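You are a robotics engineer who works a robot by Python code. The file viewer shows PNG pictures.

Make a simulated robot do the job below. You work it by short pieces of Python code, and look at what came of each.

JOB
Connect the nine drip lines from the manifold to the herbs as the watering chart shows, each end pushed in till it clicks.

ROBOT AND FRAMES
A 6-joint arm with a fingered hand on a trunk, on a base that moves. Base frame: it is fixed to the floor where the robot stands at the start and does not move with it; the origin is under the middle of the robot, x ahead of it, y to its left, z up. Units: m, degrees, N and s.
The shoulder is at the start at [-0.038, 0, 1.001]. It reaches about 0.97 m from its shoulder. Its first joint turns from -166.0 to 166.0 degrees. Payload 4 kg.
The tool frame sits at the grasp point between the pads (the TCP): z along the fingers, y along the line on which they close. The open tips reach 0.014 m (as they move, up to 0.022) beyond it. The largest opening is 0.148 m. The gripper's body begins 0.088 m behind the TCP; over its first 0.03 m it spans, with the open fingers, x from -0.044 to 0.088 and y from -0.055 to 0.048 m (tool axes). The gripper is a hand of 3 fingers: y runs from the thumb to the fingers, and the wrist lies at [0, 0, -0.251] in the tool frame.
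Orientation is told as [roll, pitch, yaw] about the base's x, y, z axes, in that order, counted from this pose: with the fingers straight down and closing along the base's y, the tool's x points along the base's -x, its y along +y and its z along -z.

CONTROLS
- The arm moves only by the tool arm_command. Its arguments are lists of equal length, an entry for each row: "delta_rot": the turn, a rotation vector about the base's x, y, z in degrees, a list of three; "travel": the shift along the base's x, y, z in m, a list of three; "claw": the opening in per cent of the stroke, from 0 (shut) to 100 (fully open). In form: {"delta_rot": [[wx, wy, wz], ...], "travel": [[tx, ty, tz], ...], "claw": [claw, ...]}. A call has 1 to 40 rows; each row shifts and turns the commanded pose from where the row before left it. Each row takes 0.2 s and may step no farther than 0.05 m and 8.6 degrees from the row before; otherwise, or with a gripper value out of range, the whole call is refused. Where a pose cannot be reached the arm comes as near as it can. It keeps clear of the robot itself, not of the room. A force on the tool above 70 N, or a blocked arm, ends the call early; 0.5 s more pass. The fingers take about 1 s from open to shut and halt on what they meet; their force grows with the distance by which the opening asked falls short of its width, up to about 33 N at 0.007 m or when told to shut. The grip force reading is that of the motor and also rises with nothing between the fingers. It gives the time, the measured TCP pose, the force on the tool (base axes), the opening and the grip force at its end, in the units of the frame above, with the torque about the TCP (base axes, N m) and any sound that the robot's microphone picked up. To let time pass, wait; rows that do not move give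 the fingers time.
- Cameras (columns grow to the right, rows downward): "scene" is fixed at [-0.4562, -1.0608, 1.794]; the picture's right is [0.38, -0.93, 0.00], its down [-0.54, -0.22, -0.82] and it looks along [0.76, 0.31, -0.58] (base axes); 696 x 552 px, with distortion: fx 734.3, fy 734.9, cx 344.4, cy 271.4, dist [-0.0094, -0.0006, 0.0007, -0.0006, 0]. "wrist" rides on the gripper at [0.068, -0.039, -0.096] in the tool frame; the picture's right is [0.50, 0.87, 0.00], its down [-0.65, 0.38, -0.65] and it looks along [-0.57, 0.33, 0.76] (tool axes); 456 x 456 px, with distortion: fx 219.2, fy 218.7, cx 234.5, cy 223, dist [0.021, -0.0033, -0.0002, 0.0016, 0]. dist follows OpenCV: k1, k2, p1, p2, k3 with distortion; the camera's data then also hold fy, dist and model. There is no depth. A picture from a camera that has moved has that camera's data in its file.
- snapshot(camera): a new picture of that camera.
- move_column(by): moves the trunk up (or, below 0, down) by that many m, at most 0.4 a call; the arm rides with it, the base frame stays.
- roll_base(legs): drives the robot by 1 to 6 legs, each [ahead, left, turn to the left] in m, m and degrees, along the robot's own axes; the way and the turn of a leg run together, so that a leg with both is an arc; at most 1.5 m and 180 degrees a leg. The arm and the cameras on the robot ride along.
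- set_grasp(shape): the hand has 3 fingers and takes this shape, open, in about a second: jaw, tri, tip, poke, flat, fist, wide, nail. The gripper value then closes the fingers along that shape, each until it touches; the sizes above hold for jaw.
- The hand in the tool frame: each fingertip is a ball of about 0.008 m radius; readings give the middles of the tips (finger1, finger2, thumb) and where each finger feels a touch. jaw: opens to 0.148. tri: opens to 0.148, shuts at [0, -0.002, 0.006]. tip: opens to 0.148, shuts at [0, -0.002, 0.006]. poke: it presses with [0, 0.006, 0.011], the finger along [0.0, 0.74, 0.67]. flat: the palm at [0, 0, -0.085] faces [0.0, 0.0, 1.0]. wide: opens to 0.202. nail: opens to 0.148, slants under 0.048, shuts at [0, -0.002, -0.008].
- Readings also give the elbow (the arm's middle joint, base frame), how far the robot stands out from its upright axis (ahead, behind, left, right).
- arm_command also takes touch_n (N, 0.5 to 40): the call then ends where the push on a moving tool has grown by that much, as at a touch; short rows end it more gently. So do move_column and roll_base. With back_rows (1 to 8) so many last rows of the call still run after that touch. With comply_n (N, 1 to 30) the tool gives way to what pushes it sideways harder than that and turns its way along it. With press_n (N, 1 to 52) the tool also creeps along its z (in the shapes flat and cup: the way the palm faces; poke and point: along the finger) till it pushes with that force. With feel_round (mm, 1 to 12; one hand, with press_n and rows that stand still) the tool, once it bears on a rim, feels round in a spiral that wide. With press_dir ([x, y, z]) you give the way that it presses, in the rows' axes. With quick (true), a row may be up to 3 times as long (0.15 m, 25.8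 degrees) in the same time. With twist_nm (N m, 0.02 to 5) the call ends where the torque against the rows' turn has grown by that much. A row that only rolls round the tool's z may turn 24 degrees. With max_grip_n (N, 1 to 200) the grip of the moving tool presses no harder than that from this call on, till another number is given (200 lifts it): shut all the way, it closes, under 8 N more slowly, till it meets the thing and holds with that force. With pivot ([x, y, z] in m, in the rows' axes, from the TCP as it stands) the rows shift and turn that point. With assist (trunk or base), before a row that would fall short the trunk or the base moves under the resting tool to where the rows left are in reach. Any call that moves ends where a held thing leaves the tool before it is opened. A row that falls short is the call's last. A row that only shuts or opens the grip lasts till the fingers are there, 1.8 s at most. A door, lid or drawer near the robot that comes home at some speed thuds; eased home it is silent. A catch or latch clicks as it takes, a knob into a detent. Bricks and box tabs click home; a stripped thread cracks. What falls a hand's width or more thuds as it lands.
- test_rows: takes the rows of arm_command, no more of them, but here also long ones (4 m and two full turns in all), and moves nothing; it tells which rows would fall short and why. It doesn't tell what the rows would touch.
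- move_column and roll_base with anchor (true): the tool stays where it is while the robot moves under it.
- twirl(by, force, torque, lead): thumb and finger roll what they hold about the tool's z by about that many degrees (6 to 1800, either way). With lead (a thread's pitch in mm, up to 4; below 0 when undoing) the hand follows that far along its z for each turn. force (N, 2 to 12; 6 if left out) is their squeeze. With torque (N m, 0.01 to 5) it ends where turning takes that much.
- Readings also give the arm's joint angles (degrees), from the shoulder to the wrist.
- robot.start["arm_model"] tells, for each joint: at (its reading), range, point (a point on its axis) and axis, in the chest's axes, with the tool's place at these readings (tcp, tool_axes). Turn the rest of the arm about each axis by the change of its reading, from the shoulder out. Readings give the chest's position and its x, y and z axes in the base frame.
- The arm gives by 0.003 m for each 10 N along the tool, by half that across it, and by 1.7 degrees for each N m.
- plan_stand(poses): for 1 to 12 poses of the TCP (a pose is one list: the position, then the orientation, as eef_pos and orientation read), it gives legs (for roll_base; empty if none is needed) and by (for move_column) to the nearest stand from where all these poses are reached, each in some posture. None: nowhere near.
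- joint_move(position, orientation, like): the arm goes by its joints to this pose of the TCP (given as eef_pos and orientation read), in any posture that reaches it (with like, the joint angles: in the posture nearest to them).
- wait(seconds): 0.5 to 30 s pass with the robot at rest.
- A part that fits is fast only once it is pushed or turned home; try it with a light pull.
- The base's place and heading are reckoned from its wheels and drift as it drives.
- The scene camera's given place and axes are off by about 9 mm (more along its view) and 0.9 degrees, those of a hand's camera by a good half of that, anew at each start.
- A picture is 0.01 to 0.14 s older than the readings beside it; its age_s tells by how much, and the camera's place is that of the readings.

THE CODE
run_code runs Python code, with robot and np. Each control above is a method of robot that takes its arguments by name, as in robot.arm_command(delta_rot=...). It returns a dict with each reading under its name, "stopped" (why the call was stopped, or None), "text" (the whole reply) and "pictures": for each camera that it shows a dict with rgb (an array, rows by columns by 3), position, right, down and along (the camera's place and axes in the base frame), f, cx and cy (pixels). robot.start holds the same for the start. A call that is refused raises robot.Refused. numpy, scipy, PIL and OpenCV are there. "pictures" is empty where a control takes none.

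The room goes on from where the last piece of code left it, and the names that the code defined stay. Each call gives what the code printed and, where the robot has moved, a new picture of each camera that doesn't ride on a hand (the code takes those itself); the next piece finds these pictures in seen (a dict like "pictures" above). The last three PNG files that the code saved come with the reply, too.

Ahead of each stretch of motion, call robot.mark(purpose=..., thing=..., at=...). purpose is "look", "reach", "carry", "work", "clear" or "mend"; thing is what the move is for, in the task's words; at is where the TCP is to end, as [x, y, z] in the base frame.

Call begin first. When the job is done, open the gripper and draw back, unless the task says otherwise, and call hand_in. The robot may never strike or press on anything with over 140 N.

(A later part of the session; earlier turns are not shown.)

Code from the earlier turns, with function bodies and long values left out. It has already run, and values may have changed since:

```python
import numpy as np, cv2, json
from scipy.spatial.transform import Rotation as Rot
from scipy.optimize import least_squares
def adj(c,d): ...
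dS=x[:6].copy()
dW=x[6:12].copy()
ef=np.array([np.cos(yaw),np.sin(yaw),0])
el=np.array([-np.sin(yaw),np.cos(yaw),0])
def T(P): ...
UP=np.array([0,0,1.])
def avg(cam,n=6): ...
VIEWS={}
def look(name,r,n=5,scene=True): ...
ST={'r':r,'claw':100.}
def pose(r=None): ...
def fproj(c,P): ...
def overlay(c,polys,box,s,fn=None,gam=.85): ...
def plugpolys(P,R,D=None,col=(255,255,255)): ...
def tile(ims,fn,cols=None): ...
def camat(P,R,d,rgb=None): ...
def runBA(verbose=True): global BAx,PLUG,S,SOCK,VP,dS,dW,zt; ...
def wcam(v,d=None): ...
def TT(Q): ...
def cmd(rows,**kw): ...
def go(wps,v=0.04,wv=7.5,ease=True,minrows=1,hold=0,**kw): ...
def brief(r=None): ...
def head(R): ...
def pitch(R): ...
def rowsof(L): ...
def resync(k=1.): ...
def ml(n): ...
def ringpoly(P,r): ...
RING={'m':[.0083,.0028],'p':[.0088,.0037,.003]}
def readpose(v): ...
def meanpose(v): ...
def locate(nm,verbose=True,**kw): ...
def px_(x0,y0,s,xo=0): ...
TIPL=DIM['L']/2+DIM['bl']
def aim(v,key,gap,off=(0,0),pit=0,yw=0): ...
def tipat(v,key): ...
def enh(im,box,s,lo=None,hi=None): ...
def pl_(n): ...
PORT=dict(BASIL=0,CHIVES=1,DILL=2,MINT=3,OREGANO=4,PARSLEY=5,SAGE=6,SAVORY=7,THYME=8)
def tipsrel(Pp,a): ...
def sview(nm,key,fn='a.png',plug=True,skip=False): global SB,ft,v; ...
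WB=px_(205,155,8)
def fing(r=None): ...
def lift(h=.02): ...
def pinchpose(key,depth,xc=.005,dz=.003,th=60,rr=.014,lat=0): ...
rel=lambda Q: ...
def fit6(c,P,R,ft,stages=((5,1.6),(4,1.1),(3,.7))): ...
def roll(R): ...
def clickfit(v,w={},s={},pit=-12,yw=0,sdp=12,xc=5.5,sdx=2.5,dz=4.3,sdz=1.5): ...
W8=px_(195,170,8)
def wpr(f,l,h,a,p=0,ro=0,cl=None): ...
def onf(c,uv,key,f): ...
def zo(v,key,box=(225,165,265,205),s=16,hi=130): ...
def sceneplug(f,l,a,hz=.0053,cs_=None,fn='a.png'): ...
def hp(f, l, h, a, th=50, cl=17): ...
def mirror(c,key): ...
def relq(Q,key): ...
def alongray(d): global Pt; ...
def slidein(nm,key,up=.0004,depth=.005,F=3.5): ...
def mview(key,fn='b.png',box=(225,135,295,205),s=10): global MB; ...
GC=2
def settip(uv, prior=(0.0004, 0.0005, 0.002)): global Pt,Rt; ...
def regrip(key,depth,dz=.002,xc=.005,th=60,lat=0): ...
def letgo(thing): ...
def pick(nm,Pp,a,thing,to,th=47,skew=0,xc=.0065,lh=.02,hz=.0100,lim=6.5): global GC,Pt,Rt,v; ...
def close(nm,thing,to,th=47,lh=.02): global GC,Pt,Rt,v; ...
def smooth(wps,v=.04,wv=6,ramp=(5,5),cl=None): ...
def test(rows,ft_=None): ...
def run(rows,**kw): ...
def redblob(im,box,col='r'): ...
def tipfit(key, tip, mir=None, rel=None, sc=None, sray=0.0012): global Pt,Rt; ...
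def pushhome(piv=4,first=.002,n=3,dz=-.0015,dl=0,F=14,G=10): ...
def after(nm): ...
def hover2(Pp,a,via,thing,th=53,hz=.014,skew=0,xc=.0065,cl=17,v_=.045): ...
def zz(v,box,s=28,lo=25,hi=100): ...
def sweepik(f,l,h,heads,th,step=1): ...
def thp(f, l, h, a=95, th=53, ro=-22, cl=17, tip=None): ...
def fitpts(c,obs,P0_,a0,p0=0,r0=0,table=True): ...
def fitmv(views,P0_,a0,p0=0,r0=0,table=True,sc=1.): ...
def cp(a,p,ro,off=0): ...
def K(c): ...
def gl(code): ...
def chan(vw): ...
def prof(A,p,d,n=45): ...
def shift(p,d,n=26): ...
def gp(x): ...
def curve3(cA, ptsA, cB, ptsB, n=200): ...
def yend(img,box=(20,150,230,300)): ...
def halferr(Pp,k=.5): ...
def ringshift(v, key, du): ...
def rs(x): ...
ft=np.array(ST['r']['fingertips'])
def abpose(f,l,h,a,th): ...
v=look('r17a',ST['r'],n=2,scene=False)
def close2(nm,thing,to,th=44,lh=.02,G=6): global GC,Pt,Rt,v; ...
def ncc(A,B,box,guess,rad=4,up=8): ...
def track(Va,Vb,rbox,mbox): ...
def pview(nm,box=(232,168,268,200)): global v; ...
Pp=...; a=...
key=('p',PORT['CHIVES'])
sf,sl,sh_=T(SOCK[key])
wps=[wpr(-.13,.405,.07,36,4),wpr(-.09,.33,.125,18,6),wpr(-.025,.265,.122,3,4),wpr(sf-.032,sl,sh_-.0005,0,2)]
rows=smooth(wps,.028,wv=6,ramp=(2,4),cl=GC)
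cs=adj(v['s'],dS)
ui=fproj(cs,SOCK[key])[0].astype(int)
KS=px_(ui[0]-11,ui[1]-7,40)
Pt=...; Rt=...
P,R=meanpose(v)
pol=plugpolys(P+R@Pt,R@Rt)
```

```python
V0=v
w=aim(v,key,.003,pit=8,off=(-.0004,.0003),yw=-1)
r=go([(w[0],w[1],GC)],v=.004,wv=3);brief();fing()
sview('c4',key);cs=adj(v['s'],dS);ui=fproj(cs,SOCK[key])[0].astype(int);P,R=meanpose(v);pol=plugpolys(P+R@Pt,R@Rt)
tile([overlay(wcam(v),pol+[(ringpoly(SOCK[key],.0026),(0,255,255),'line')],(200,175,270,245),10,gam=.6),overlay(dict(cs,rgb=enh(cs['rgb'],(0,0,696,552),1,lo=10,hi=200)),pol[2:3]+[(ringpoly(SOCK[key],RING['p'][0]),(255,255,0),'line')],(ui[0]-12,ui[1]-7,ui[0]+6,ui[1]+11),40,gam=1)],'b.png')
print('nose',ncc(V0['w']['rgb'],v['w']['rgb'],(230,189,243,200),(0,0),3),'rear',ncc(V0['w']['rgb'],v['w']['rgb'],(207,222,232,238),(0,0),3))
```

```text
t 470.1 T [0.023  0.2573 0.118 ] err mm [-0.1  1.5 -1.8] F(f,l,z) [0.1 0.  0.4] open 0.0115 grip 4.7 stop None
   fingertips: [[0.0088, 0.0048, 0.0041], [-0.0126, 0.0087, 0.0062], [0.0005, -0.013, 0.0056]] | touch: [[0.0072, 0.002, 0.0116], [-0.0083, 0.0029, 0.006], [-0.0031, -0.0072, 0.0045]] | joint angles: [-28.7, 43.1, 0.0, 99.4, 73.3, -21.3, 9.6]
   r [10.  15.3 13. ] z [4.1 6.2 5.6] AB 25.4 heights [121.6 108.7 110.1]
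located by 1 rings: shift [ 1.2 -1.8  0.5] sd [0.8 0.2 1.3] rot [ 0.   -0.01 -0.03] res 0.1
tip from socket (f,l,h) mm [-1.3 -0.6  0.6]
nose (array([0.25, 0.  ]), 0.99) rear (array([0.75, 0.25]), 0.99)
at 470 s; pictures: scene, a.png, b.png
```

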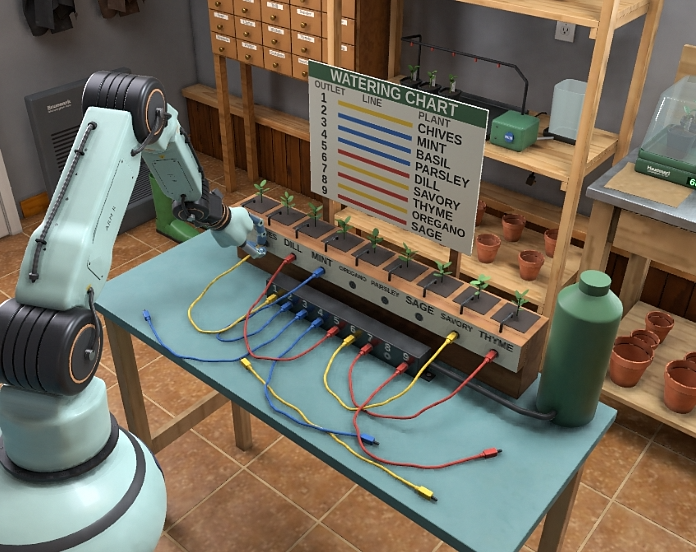

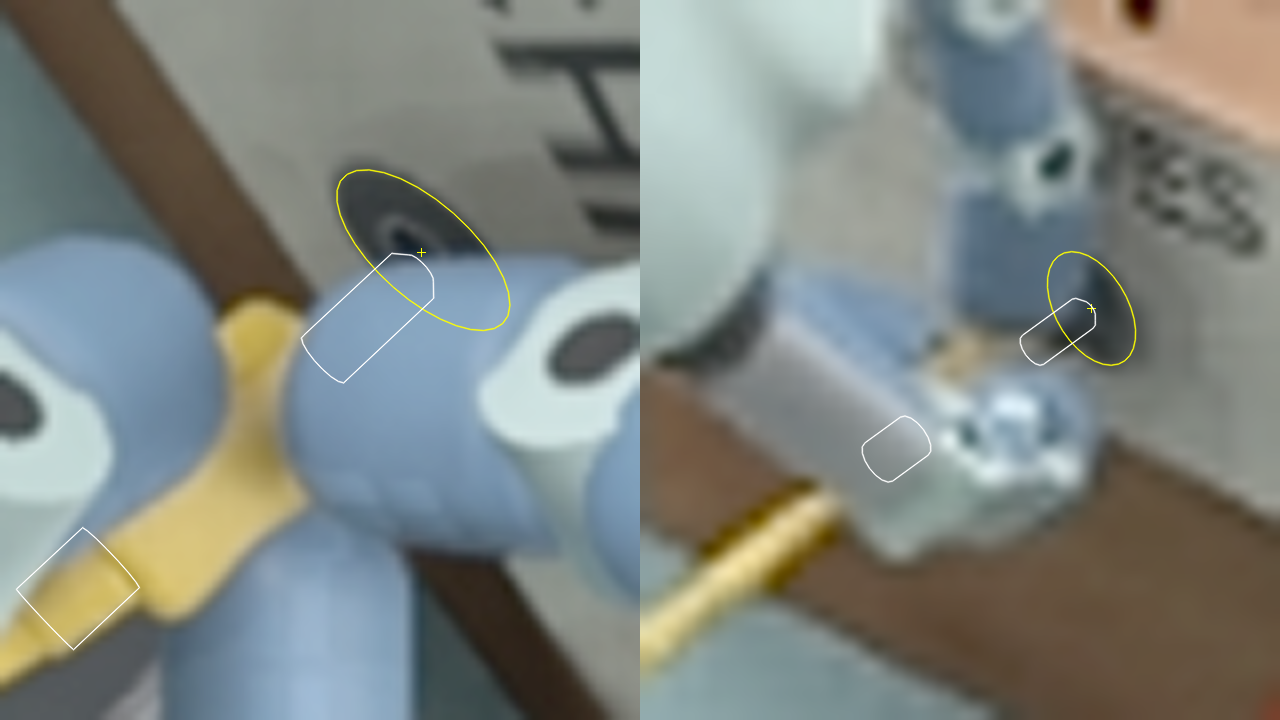

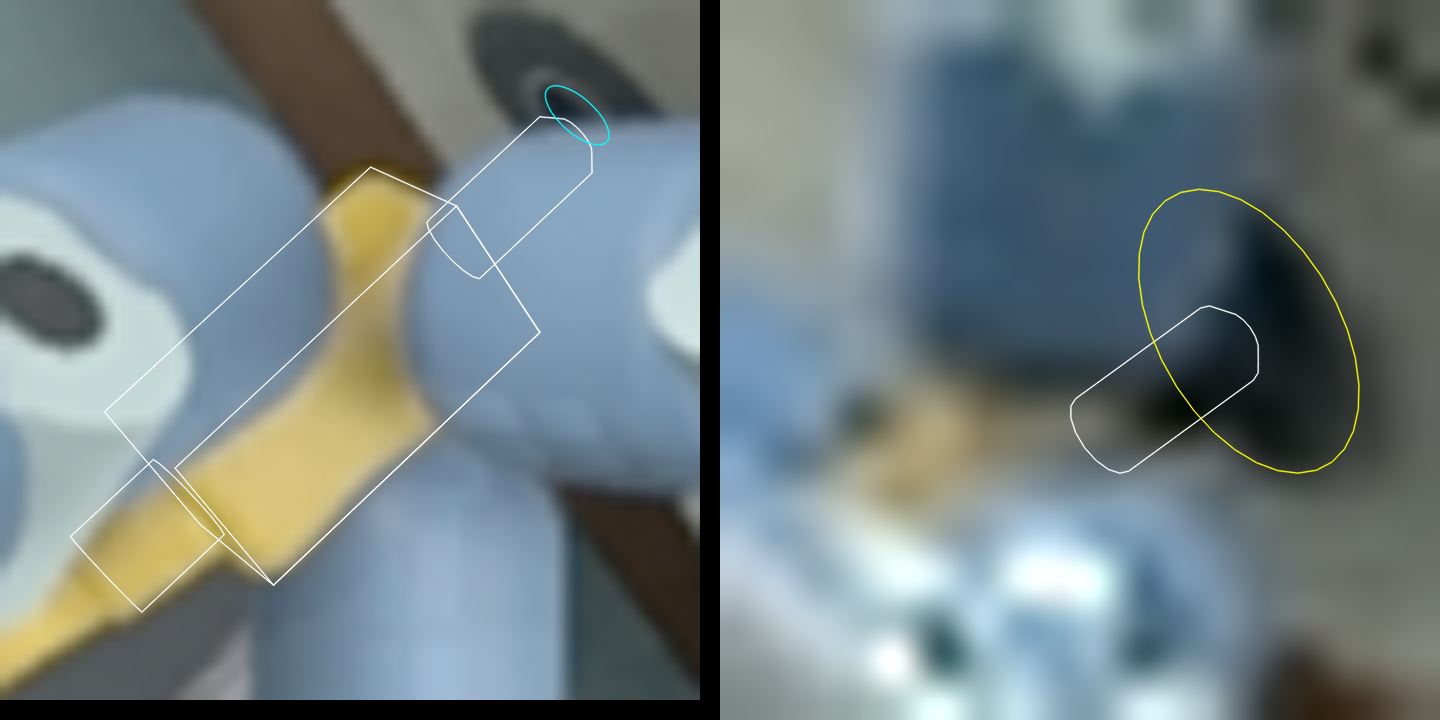

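```python
import inspect
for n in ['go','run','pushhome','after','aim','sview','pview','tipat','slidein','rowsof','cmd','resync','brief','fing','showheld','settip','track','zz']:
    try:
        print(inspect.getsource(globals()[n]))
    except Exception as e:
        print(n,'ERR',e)
```

```text
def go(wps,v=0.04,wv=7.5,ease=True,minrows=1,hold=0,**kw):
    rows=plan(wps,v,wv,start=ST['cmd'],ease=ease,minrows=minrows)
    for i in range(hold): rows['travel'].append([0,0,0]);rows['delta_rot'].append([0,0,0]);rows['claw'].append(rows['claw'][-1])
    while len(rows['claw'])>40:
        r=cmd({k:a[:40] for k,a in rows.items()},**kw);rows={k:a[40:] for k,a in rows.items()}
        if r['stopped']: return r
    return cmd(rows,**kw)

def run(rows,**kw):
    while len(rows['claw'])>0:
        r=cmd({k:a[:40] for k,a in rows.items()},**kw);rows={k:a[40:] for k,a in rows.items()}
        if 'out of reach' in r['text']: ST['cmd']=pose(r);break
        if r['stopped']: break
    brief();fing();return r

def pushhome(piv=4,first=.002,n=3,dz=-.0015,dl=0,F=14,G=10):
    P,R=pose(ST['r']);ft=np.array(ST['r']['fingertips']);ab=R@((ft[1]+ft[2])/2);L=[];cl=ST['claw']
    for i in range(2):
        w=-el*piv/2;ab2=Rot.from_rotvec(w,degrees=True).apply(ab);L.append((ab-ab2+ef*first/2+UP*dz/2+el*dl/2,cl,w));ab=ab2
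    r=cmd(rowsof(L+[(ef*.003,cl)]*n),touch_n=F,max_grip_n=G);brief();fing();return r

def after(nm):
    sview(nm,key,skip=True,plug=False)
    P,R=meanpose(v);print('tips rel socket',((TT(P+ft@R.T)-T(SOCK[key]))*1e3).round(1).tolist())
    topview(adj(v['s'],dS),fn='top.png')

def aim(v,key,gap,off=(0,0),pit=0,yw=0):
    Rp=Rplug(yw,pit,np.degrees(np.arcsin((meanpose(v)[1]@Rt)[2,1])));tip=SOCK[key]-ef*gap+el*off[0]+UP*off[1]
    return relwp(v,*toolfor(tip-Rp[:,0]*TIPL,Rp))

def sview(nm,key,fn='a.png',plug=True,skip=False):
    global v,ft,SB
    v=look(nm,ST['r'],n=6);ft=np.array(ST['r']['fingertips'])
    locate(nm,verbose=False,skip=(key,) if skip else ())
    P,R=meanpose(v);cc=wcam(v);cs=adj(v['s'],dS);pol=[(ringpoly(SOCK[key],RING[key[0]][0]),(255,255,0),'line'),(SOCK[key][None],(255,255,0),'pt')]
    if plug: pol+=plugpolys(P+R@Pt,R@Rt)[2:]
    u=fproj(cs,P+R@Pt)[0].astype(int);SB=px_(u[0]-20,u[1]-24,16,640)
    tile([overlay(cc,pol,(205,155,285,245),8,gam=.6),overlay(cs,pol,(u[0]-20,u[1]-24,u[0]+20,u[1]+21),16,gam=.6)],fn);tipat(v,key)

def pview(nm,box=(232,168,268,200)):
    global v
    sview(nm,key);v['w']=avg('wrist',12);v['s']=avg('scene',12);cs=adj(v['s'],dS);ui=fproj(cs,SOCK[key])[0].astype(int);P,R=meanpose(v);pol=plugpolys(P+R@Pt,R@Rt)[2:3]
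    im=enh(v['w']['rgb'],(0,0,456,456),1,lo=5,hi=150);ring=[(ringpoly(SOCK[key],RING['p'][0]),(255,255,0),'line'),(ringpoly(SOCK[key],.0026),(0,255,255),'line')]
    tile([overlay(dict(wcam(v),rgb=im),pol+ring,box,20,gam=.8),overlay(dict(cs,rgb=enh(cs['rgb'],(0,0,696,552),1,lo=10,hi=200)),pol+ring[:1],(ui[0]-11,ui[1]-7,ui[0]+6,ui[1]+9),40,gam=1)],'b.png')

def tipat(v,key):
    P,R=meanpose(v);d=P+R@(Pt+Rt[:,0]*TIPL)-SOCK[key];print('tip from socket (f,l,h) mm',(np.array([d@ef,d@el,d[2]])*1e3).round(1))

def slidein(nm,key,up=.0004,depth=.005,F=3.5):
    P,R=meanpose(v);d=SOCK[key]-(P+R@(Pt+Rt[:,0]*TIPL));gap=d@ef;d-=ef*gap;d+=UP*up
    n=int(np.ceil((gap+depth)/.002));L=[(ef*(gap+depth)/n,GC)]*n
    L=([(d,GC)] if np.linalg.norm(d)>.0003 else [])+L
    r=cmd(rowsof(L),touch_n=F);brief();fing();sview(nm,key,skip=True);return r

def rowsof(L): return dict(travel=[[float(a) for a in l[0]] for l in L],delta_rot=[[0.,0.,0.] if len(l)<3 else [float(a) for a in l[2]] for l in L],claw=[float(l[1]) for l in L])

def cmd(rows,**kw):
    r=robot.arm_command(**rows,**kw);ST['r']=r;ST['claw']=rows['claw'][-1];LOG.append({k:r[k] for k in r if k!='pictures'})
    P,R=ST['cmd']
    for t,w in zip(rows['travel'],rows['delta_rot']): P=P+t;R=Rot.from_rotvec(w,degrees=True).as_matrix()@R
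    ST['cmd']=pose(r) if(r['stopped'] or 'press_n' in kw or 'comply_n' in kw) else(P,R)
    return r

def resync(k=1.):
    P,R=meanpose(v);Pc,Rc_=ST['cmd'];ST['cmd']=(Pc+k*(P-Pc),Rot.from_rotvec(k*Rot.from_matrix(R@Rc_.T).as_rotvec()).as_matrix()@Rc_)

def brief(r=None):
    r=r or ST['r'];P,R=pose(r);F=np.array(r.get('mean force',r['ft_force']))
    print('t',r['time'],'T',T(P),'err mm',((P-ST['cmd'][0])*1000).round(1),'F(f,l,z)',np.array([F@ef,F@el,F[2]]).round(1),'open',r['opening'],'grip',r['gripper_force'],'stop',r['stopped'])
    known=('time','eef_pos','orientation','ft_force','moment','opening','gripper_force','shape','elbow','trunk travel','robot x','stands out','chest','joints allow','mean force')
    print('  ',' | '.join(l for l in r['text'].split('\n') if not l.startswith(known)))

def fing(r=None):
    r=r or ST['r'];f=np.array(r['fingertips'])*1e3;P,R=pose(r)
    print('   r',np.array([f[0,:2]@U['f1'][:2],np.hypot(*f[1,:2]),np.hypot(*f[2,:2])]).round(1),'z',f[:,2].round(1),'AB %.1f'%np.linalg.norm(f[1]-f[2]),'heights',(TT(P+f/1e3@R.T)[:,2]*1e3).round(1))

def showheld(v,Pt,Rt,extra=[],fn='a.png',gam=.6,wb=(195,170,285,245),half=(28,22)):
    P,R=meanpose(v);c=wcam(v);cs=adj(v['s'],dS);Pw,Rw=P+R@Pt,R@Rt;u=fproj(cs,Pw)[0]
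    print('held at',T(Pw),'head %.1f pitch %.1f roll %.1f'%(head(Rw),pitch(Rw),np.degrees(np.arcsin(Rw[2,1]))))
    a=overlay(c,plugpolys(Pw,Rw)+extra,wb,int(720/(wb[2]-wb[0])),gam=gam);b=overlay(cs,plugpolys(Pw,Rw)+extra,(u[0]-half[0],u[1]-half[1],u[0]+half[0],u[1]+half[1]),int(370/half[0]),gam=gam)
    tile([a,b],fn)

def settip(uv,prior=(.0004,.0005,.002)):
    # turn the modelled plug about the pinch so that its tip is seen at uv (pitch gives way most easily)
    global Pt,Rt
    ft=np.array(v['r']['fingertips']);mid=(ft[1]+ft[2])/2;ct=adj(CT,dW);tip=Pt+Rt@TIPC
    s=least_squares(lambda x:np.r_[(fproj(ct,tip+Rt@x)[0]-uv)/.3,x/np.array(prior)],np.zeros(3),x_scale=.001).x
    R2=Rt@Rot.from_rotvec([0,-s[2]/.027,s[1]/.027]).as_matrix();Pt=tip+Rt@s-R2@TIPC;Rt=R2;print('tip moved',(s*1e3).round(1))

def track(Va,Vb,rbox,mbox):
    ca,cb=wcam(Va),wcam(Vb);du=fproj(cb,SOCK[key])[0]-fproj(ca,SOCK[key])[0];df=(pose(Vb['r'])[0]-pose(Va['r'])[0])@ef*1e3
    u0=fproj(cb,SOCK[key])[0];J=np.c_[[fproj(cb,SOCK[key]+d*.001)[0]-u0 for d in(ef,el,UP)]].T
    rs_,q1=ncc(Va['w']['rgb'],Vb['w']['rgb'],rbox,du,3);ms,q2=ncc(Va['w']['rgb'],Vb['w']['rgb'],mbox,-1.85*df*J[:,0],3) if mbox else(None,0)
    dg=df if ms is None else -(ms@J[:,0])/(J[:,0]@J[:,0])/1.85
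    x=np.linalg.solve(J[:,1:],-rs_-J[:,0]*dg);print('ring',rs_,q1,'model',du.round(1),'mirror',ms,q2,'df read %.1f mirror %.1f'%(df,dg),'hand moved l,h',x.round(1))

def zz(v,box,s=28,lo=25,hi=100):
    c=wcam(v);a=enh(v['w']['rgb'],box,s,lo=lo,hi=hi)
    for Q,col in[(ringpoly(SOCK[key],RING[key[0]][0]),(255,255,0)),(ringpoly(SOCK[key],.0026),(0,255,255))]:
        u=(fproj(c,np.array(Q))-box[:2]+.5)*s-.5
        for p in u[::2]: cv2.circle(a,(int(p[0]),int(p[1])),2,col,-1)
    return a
at 470 s; pictures: none, as the robot has not moved
```

```python
print(key,GC,ST['claw']);brief();fing()
pview('c5')
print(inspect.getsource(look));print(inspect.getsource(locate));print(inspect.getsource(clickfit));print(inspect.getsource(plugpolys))
```

```text
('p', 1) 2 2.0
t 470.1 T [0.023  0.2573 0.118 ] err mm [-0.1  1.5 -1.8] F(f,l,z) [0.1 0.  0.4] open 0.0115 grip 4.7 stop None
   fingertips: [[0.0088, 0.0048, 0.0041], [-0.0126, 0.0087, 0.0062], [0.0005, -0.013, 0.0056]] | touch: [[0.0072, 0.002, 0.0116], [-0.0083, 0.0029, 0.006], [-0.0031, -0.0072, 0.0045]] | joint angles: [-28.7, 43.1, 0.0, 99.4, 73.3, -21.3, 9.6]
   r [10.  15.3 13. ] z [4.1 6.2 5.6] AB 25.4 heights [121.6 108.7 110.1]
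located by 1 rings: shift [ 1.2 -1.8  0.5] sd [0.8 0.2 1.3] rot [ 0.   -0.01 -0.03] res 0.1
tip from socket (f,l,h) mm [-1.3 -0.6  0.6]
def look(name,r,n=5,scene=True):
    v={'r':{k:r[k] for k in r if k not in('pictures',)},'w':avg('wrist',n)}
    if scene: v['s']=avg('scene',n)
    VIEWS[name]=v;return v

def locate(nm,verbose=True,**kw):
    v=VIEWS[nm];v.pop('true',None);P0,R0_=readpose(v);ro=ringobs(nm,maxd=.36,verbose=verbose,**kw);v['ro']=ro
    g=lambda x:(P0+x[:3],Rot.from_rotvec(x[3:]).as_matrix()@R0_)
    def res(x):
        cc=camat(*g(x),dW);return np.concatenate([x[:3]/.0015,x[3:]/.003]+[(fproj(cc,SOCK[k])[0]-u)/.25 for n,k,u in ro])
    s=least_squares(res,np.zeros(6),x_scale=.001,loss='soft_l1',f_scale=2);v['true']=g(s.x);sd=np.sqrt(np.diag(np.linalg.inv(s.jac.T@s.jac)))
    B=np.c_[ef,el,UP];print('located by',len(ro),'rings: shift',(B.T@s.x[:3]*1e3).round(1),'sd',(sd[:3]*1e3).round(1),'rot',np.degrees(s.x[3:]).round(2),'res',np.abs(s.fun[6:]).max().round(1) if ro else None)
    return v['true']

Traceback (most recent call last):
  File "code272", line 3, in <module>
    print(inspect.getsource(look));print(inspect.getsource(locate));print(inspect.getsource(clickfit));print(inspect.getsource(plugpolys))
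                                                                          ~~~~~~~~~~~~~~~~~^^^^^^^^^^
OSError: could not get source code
at 470 s; pictures: a.png, b.png
```

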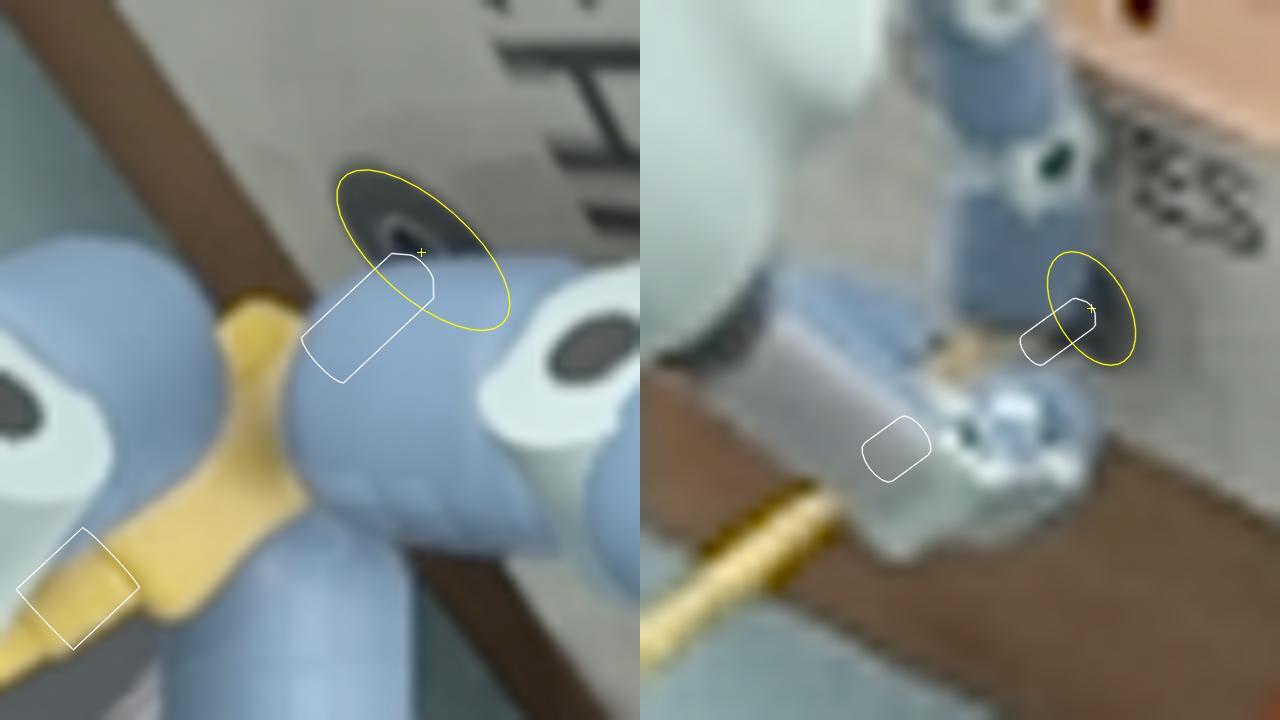

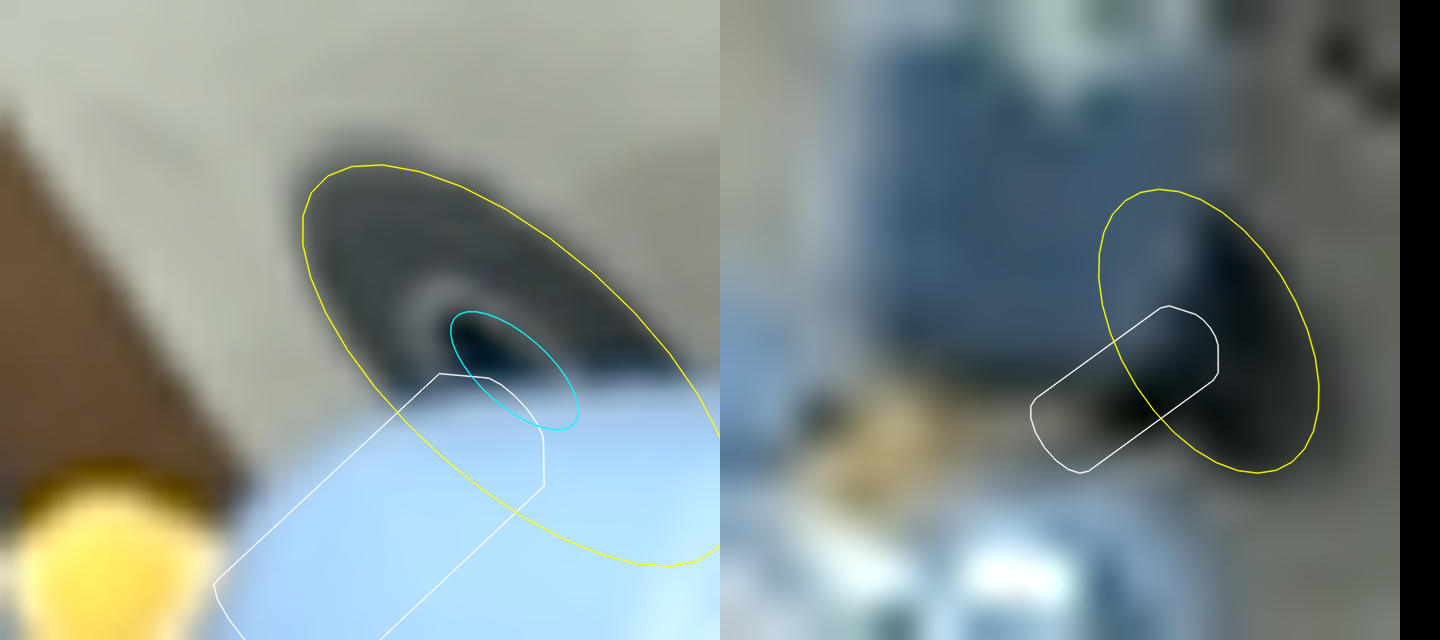

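```python
cc=wcam(v);cs=adj(v['s'],dS)
for c_,n in((cc,'w'),(cs,'s')):
    u0=fproj(c_,SOCK[key])[0];print(n,u0.round(1),[(fproj(c_,SOCK[key]+d*.001)[0]-u0).round(2) for d in(ef,el,UP)])
print(v['ro'],RING)
pol=[(ringpoly(SOCK[k],RING[k[0]][0]),(255,255,0),'line') for k in SOCK]
tile([overlay(cc,pol,(0,0,456,456),2,gam=.7)],'a.png')
P,R=meanpose(v);print('tips rel socket',((TT(P+ft@R.T)-T(SOCK[key]))*1e3).round(1).tolist());print('plug',T(P+R@Pt),head(R@Rt),pitch(R@Rt),TIPL)
P,R=readpose(v);print('read tips rel socket',((TT(P+ft@R.T)-T(SOCK[key]))*1e3).round(1).tolist())
print([ (k,(np.c_[ef,el,UP].T@(VIEWS[k]['true'][0]-readpose(VIEWS[k])[0])*1e3).round(1).tolist(),len(VIEWS[k].get('ro',[]))) for k in list(VIEWS)[-8:] if 'true' in VIEWS[k]])
```

```text
w [257.2 186.1] [array([ 0.93, -1.06]), array([-0.72, -1.14]), array([1.  , 0.13])]
s [265.7 242.8] [array([ 0.31, -0.18]), array([-0.31, -0.15]), array([-0.02, -0.37])]
[('c5', ('p', 0), array([165.8467,  41.5563]))] {'m': [0.0083, 0.0028], 'p': [0.0088, 0.0037, 0.003]}
tips rel socket [[-17.1, 1.3, 14.3], [-28.4, -12.3, 1.4], [-27.9, 13.0, 2.7]]
plug [0.0279 0.2537 0.1048] -0.9913962058707929 8.258910598873683 0.02275
read tips rel socket [[-18.4, 3.1, 13.8], [-29.6, -10.5, 0.9], [-29.2, 14.8, 2.3]]
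[('d5', [0.6, -2.1, 0.2], 1), ('d6', [0.2, -1.9, -0.1], 1), ('d7', [0.4, -1.4, 0.2], 1), ('c3', [-0.1, -1.5, 0.1], 2), ('c4', [1.2, -1.8, 0.5], 1), ('c5', [1.2, -1.8, 0.5], 1)]
at 470 s; pictures: a.png
```

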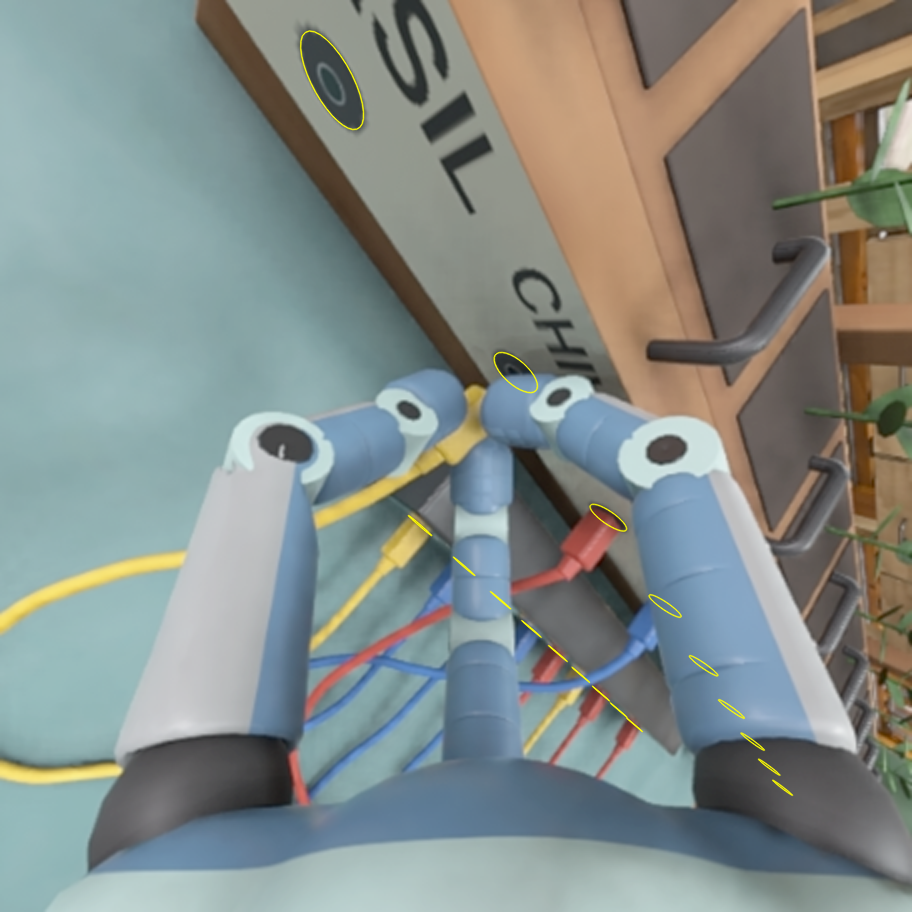

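```python
from scipy.ndimage import map_coordinates
def arcfit(v,k,ok=lambda u:True,rad=None):
    c=wcam(v);g=v['w']['rgb'].astype(float).mean(2);ph=np.linspace(0,2*np.pi,72,endpoint=False);R0=RING[k[0]][0]
    Q=SOCK[k]+R0*(np.cos(ph)[:,None]*el+np.sin(ph)[:,None]*UP);u=fproj(c,Q);t=np.roll(u,-1,0)-np.roll(u,1,0);n=np.c_[t[:,1],-t[:,0]];n/=np.linalg.norm(n,axis=1)[:,None]
    n*=np.sign(((u-u.mean(0))*n).sum(1))[:,None];s=np.arange(-3,3.01,.1);A=[];b=[]
    for ui,ni in zip(u,n):
        if not ok(ui): continue
        p=ui+s[:,None]*ni;y=map_coordinates(g,[p[:,1],p[:,0]],order=3);d=np.gradient(y);j=np.argmax(d);w=np.clip(d-.5*d[j],0,None);A.append(np.r_[ni,1]);b.append((w*s).sum()/w.sum())
    A=np.array(A);b=np.array(b)
    if rad is None: x=np.linalg.lstsq(A,b,rcond=None)[0]
    else: x=np.r_[np.linalg.lstsq(A[:,:2],b-rad,rcond=None)[0],rad]
    print(k,'n',len(b),'shift px',x.round(2),'rms',np.std(A@x-b).round(2));return x
x0=arcfit(v,('p',0));x1=arcfit(v,key,ok=lambda u:u[1]<183.5,rad=x0[2]);x1b=arcfit(v,key,ok=lambda u:u[1]<183.5)
def relocate(v,obs,pr=(.0015,.003)):
    P0,R0_=readpose(v);g=lambda x:(P0+x[:3],Rot.from_rotvec(x[3:]).as_matrix()@R0_)
    def res(x):
        cc=camat(*g(x),dW);return np.concatenate([x[:3]/pr[0],x[3:]/pr[1]]+[(fproj(cc,SOCK[k])[0]-u)/.25 for k,u in obs])
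    s=least_squares(res,np.zeros(6),x_scale=.001);v['true']=g(s.x);print('shift',(np.c_[ef,el,UP].T@s.x[:3]*1e3).round(1),'rot',np.degrees(s.x[3:]).round(2),'res',s.fun[6:].round(1))
cc=wcam(v);obs=[(('p',0),fproj(cc,SOCK[('p',0)])[0]+x0[:2]),(key,fproj(cc,SOCK[key])[0]+x1[:2])]
relocate(v,obs);tipat(v,key)
```

```text
('p', 0) n 72 shift px [ 0.12 -0.15  0.68] rms 0.41
('p', 1) n 30 shift px [ 0.06 -0.03  0.68] rms 0.31
('p', 1) n 30 shift px [-0.49 -0.91 -0.04] rms 0.11
shift [ 1.2 -1.8  0.4] rot [-0.01 -0.   -0.02] res [ 0.1  0.   0.1 -0. ]
tip from socket (f,l,h) mm [-1.3 -0.6  0.6]
at 470 s; pictures: none, as the robot has not moved
```

```python
V0=v
robot.mark(purpose='work',thing='yellow line 1 end into CHIVES',at=(pose(ST['r'])[0]+ef*.006).tolist())
r=cmd(rowsof([(ef*.0015+el*.0002-UP*.0004,GC),(ef*.0015-UP*.0003,GC),(ef*.0015,GC),(ef*.0015,GC)]),touch_n=3.5);brief();fing()
pview('c6')
```

```text
t 471.4 T [0.027  0.2568 0.1183] err mm [-2.3  1.4 -0.8] F(f,l,z) [-2.2  1.7  0. ] open 0.0112 grip 6.7 stop None
   fingertips: [[0.0088, 0.0048, 0.0041], [-0.0113, 0.0068, 0.0062], [0.0005, -0.013, 0.0056]] | touch: [[0.0041, 0.0052, 0.013], [-0.0076, 0.0024, 0.0067], [-0.0029, -0.0079, 0.0056]] | joint angles: [-28.5, 43.6, 0.0, 98.1, 76.3, -20.8, 6.2]
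   r [10.  13.2 13. ] z [4.1 6.2 5.6] AB 23.1 heights [121.9 109.2 110.3]
located by 1 rings: shift [ 1.  -1.1  0.4] sd [0.8 0.2 1.4] rot [ 0.   -0.01 -0.02] res 0.1
tip from socket (f,l,h) mm [ 2.9 -0.5  0.3]
at 471 s; pictures: scene, a.png, b.png
```

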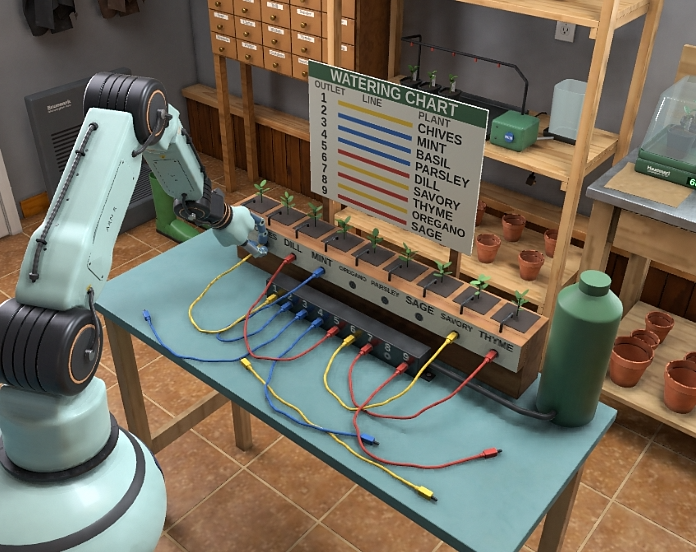

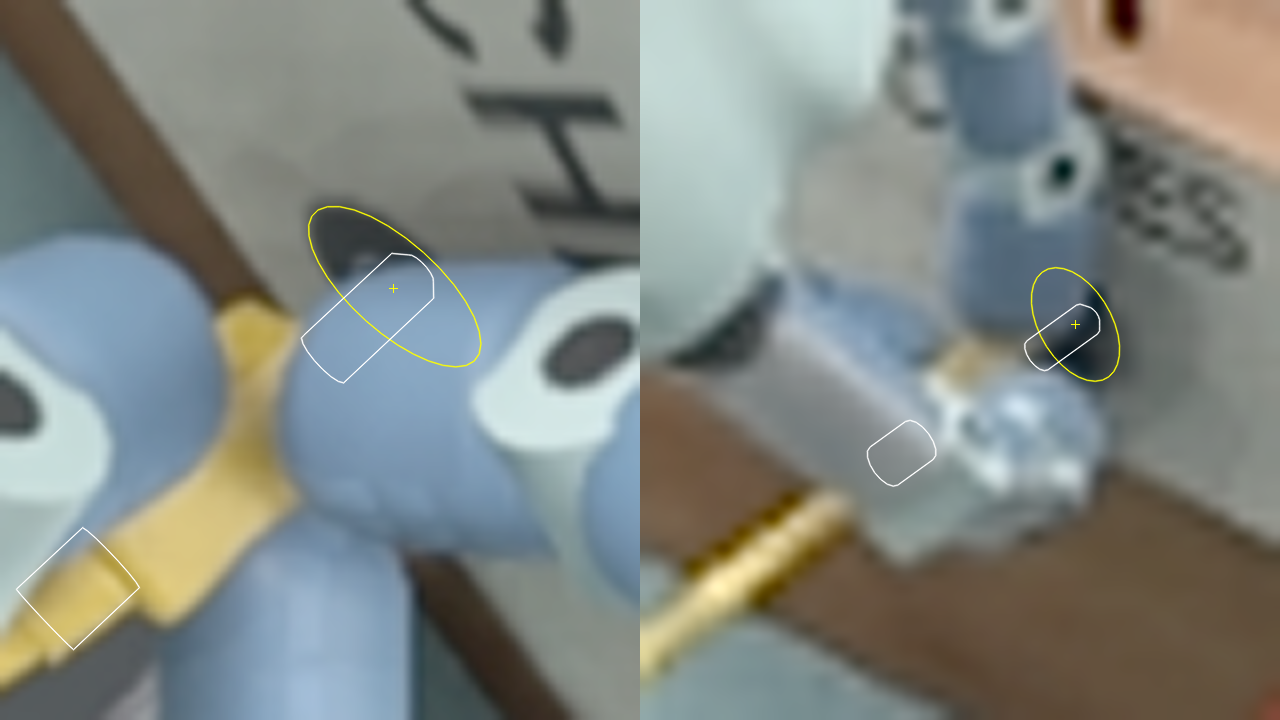

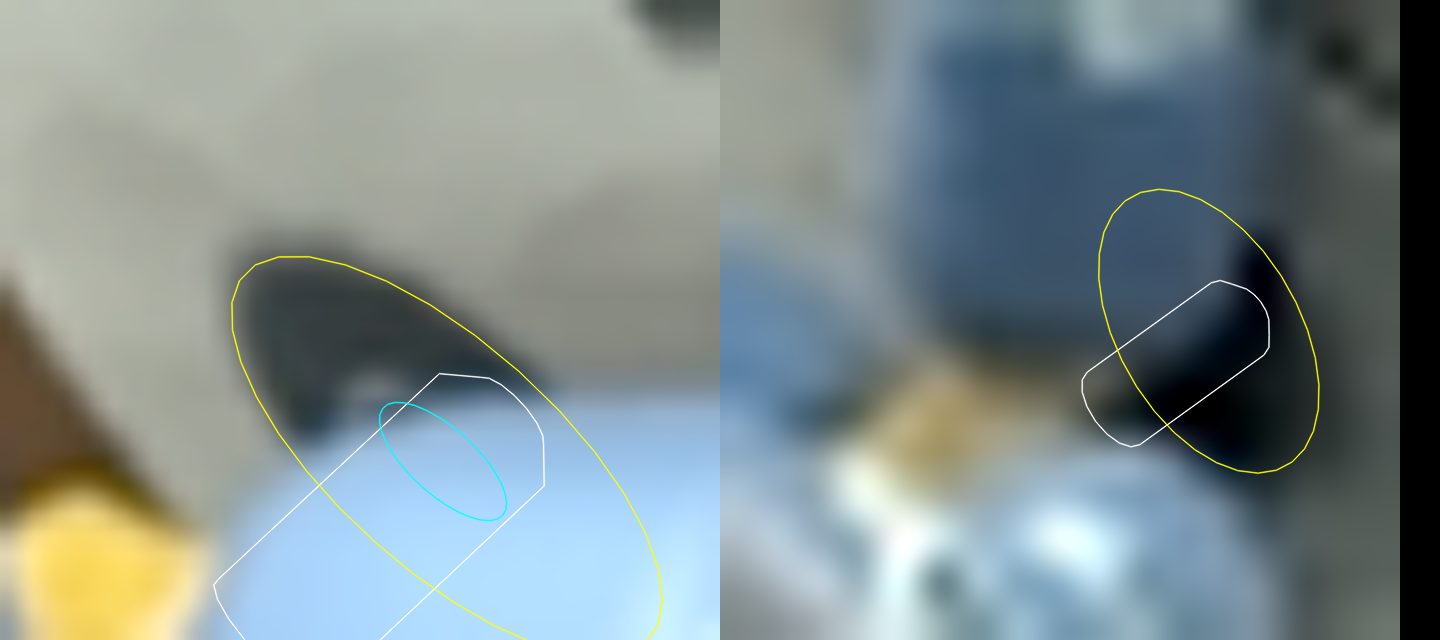

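```python
box=(203,185,253,245)
tile([enh(VIEWS[n]['w']['rgb'],box,13,lo=20,hi=230) for n in('c5','c6')],'a.png')
print(ncc(VIEWS['c5']['w']['rgb'],VIEWS['c6']['w']['rgb'],(208,218,232,240),np.zeros(2),3))
cs=adj(v['s'],dS);ui=fproj(cs,SOCK[key])[0].astype(int);b=(ui[0]-32,ui[1]-16,ui[0]+8,ui[1]+24)
tile([enh(VIEWS[n]['s']['rgb'],b,16,lo=10,hi=240) for n in('c5','c6')],'b.png')
```

```text
(array([-0.5  ,  0.375]), 0.99)
at 471 s; pictures: a.png, b.png
```

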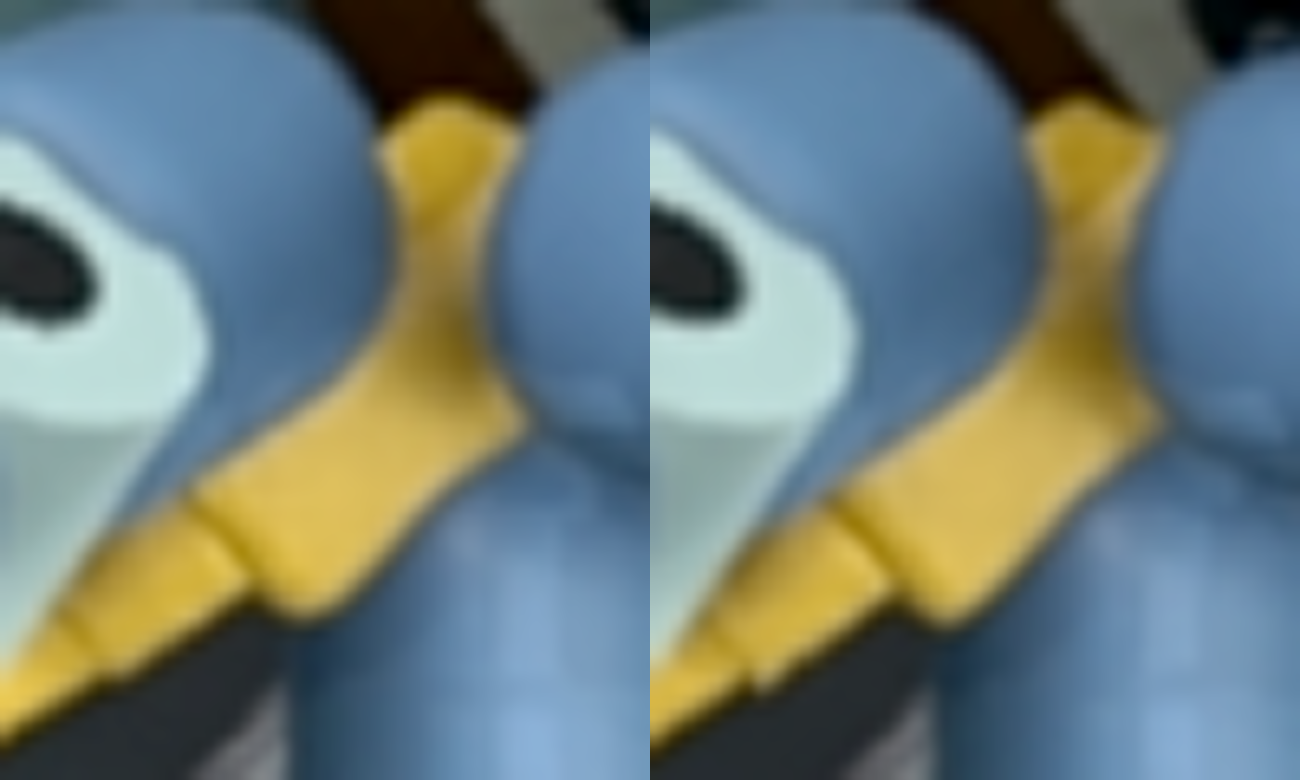

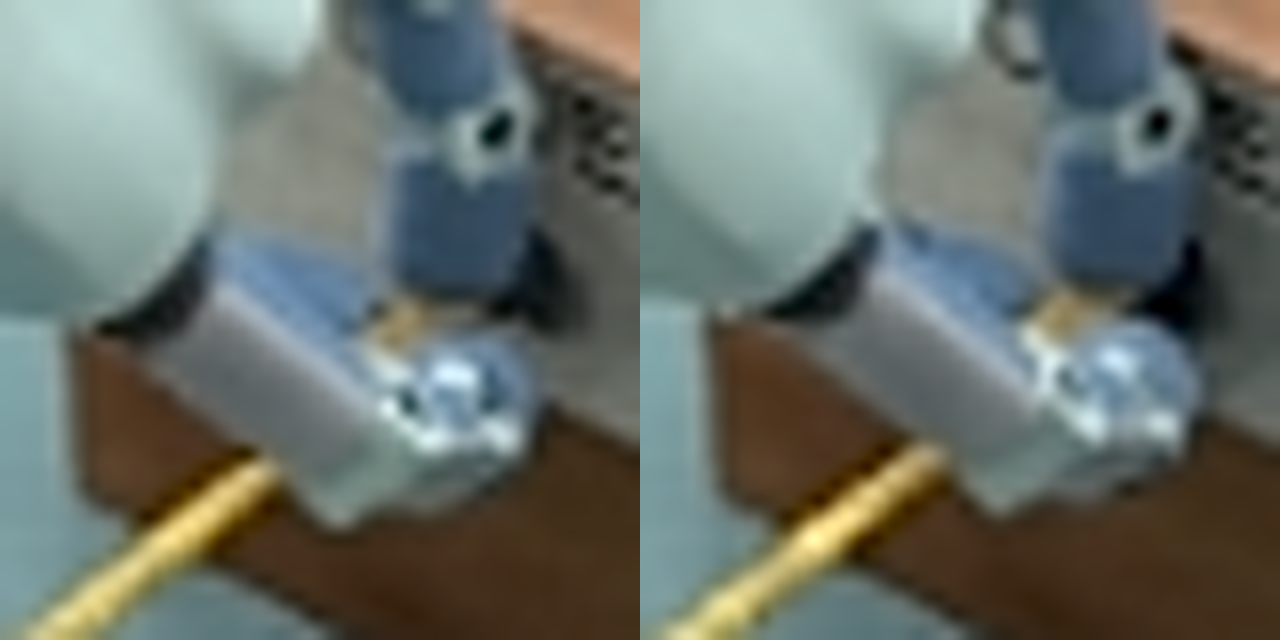

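```python
pushhome(piv=9,first=.003,dz=.0018,dl=.0006,n=1,F=10,G=10);after('c7')
```

```text
t 472.3 T [0.0318 0.2587 0.1218] err mm [-1.7  2.6  0.8] F(f,l,z) [-5.6  0.1  0.5] open 0.0111 grip 10.0 stop None
   fingertips: [[0.0028, 0.0015, 0.0011], [-0.0113, 0.0068, 0.0062], [0.0, -0.0119, 0.004]] | touch: [[0.0008, 0.0016, 0.0094], [-0.0068, 0.0028, 0.0059], [-0.003, -0.0077, 0.0048]] | joint angles: [-29.6, 44.9, 0.0, 101.9, 53.5, -30.1, 29.5]
   r [ 3.2 13.2 11.9] z [1.1 6.2 4. ] AB 22.0 heights [123.6 112.7 114.9]
located by 1 rings: shift [-0.2 -2.  -0.4] sd [0.9 0.2 1.3] rot [-0.01  0.01 -0.  ] res 0.1
tip from socket (f,l,h) mm [7.1 0.4 6.8]
tips rel socket [[-17.3, 2.3, 14.7], [-19.7, -9.1, 3.8], [-20.8, 12.7, 6.0]]
at 472 s; pictures: scene, a.png, top.png
```

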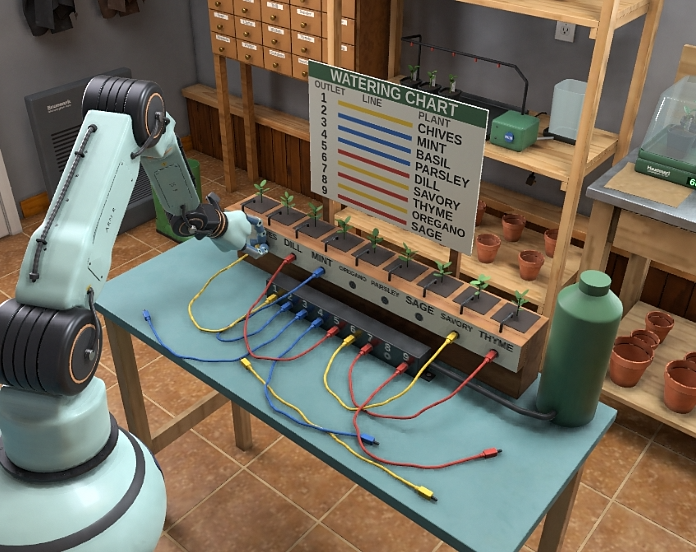

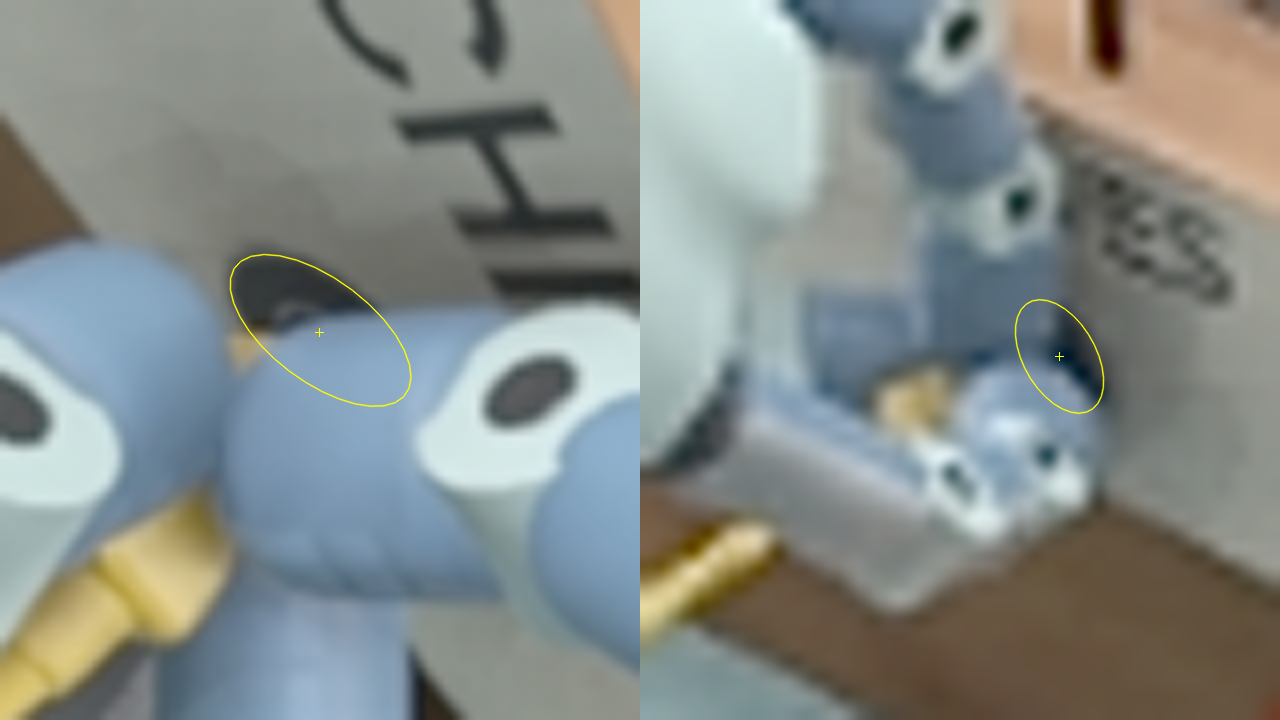

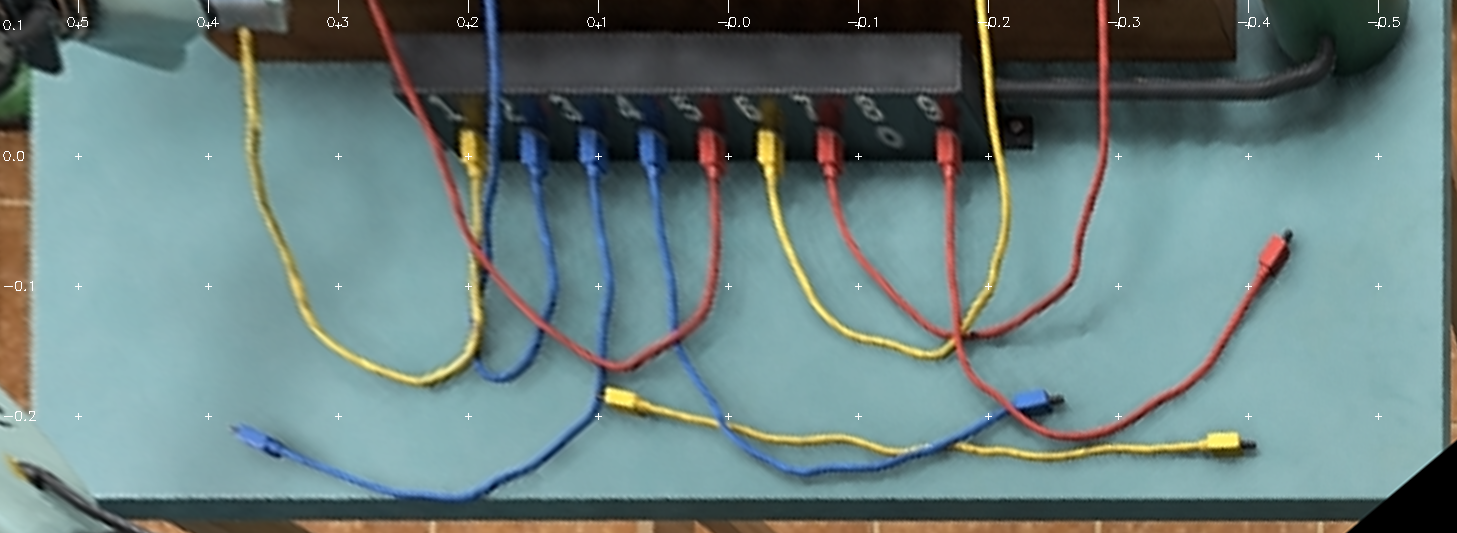

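```python
pushhome(piv=2,first=.003,dz=-.0005,dl=-.001,n=2,F=12,G=11);after('c8')
```

```text
t 473.5 T [0.038  0.2575 0.1206] err mm [-4.2  3.1  0.1] F(f,l,z) [-10.3  -0.4   3.2] open 0.0114 grip 10.6 stop None
   fingertips: [[0.0022, 0.0007, -0.0001], [-0.01, 0.0072, 0.0047], [0.0, -0.0119, 0.004]] | touch: [[-0.0016, -0.0011, 0.0091], [-0.0077, 0.0024, 0.005], [-0.0017, -0.0085, 0.0051]] | joint angles: [-29.4, 45.8, 0.0, 101.6, 50.3, -32.2, 32.1] | heard: snap
   r [ 2.3 12.3 11.9] z [-0.1  4.7  4. ] AB 21.6 heights [122.5 113.5 113.7]
located by 1 rings: shift [-0.1 -1.9 -0.4] sd [0.9 0.2 1.3] rot [-0.01  0.01 -0.  ] res 0.1
tip from socket (f,l,h) mm [14.3 -0.6  7.5]
tips rel socket [[-11.9, 1.5, 14.4], [-12.7, -10.0, 5.5], [-13.6, 11.5, 5.6]]
at 474 s; pictures: scene, a.png, top.png
```

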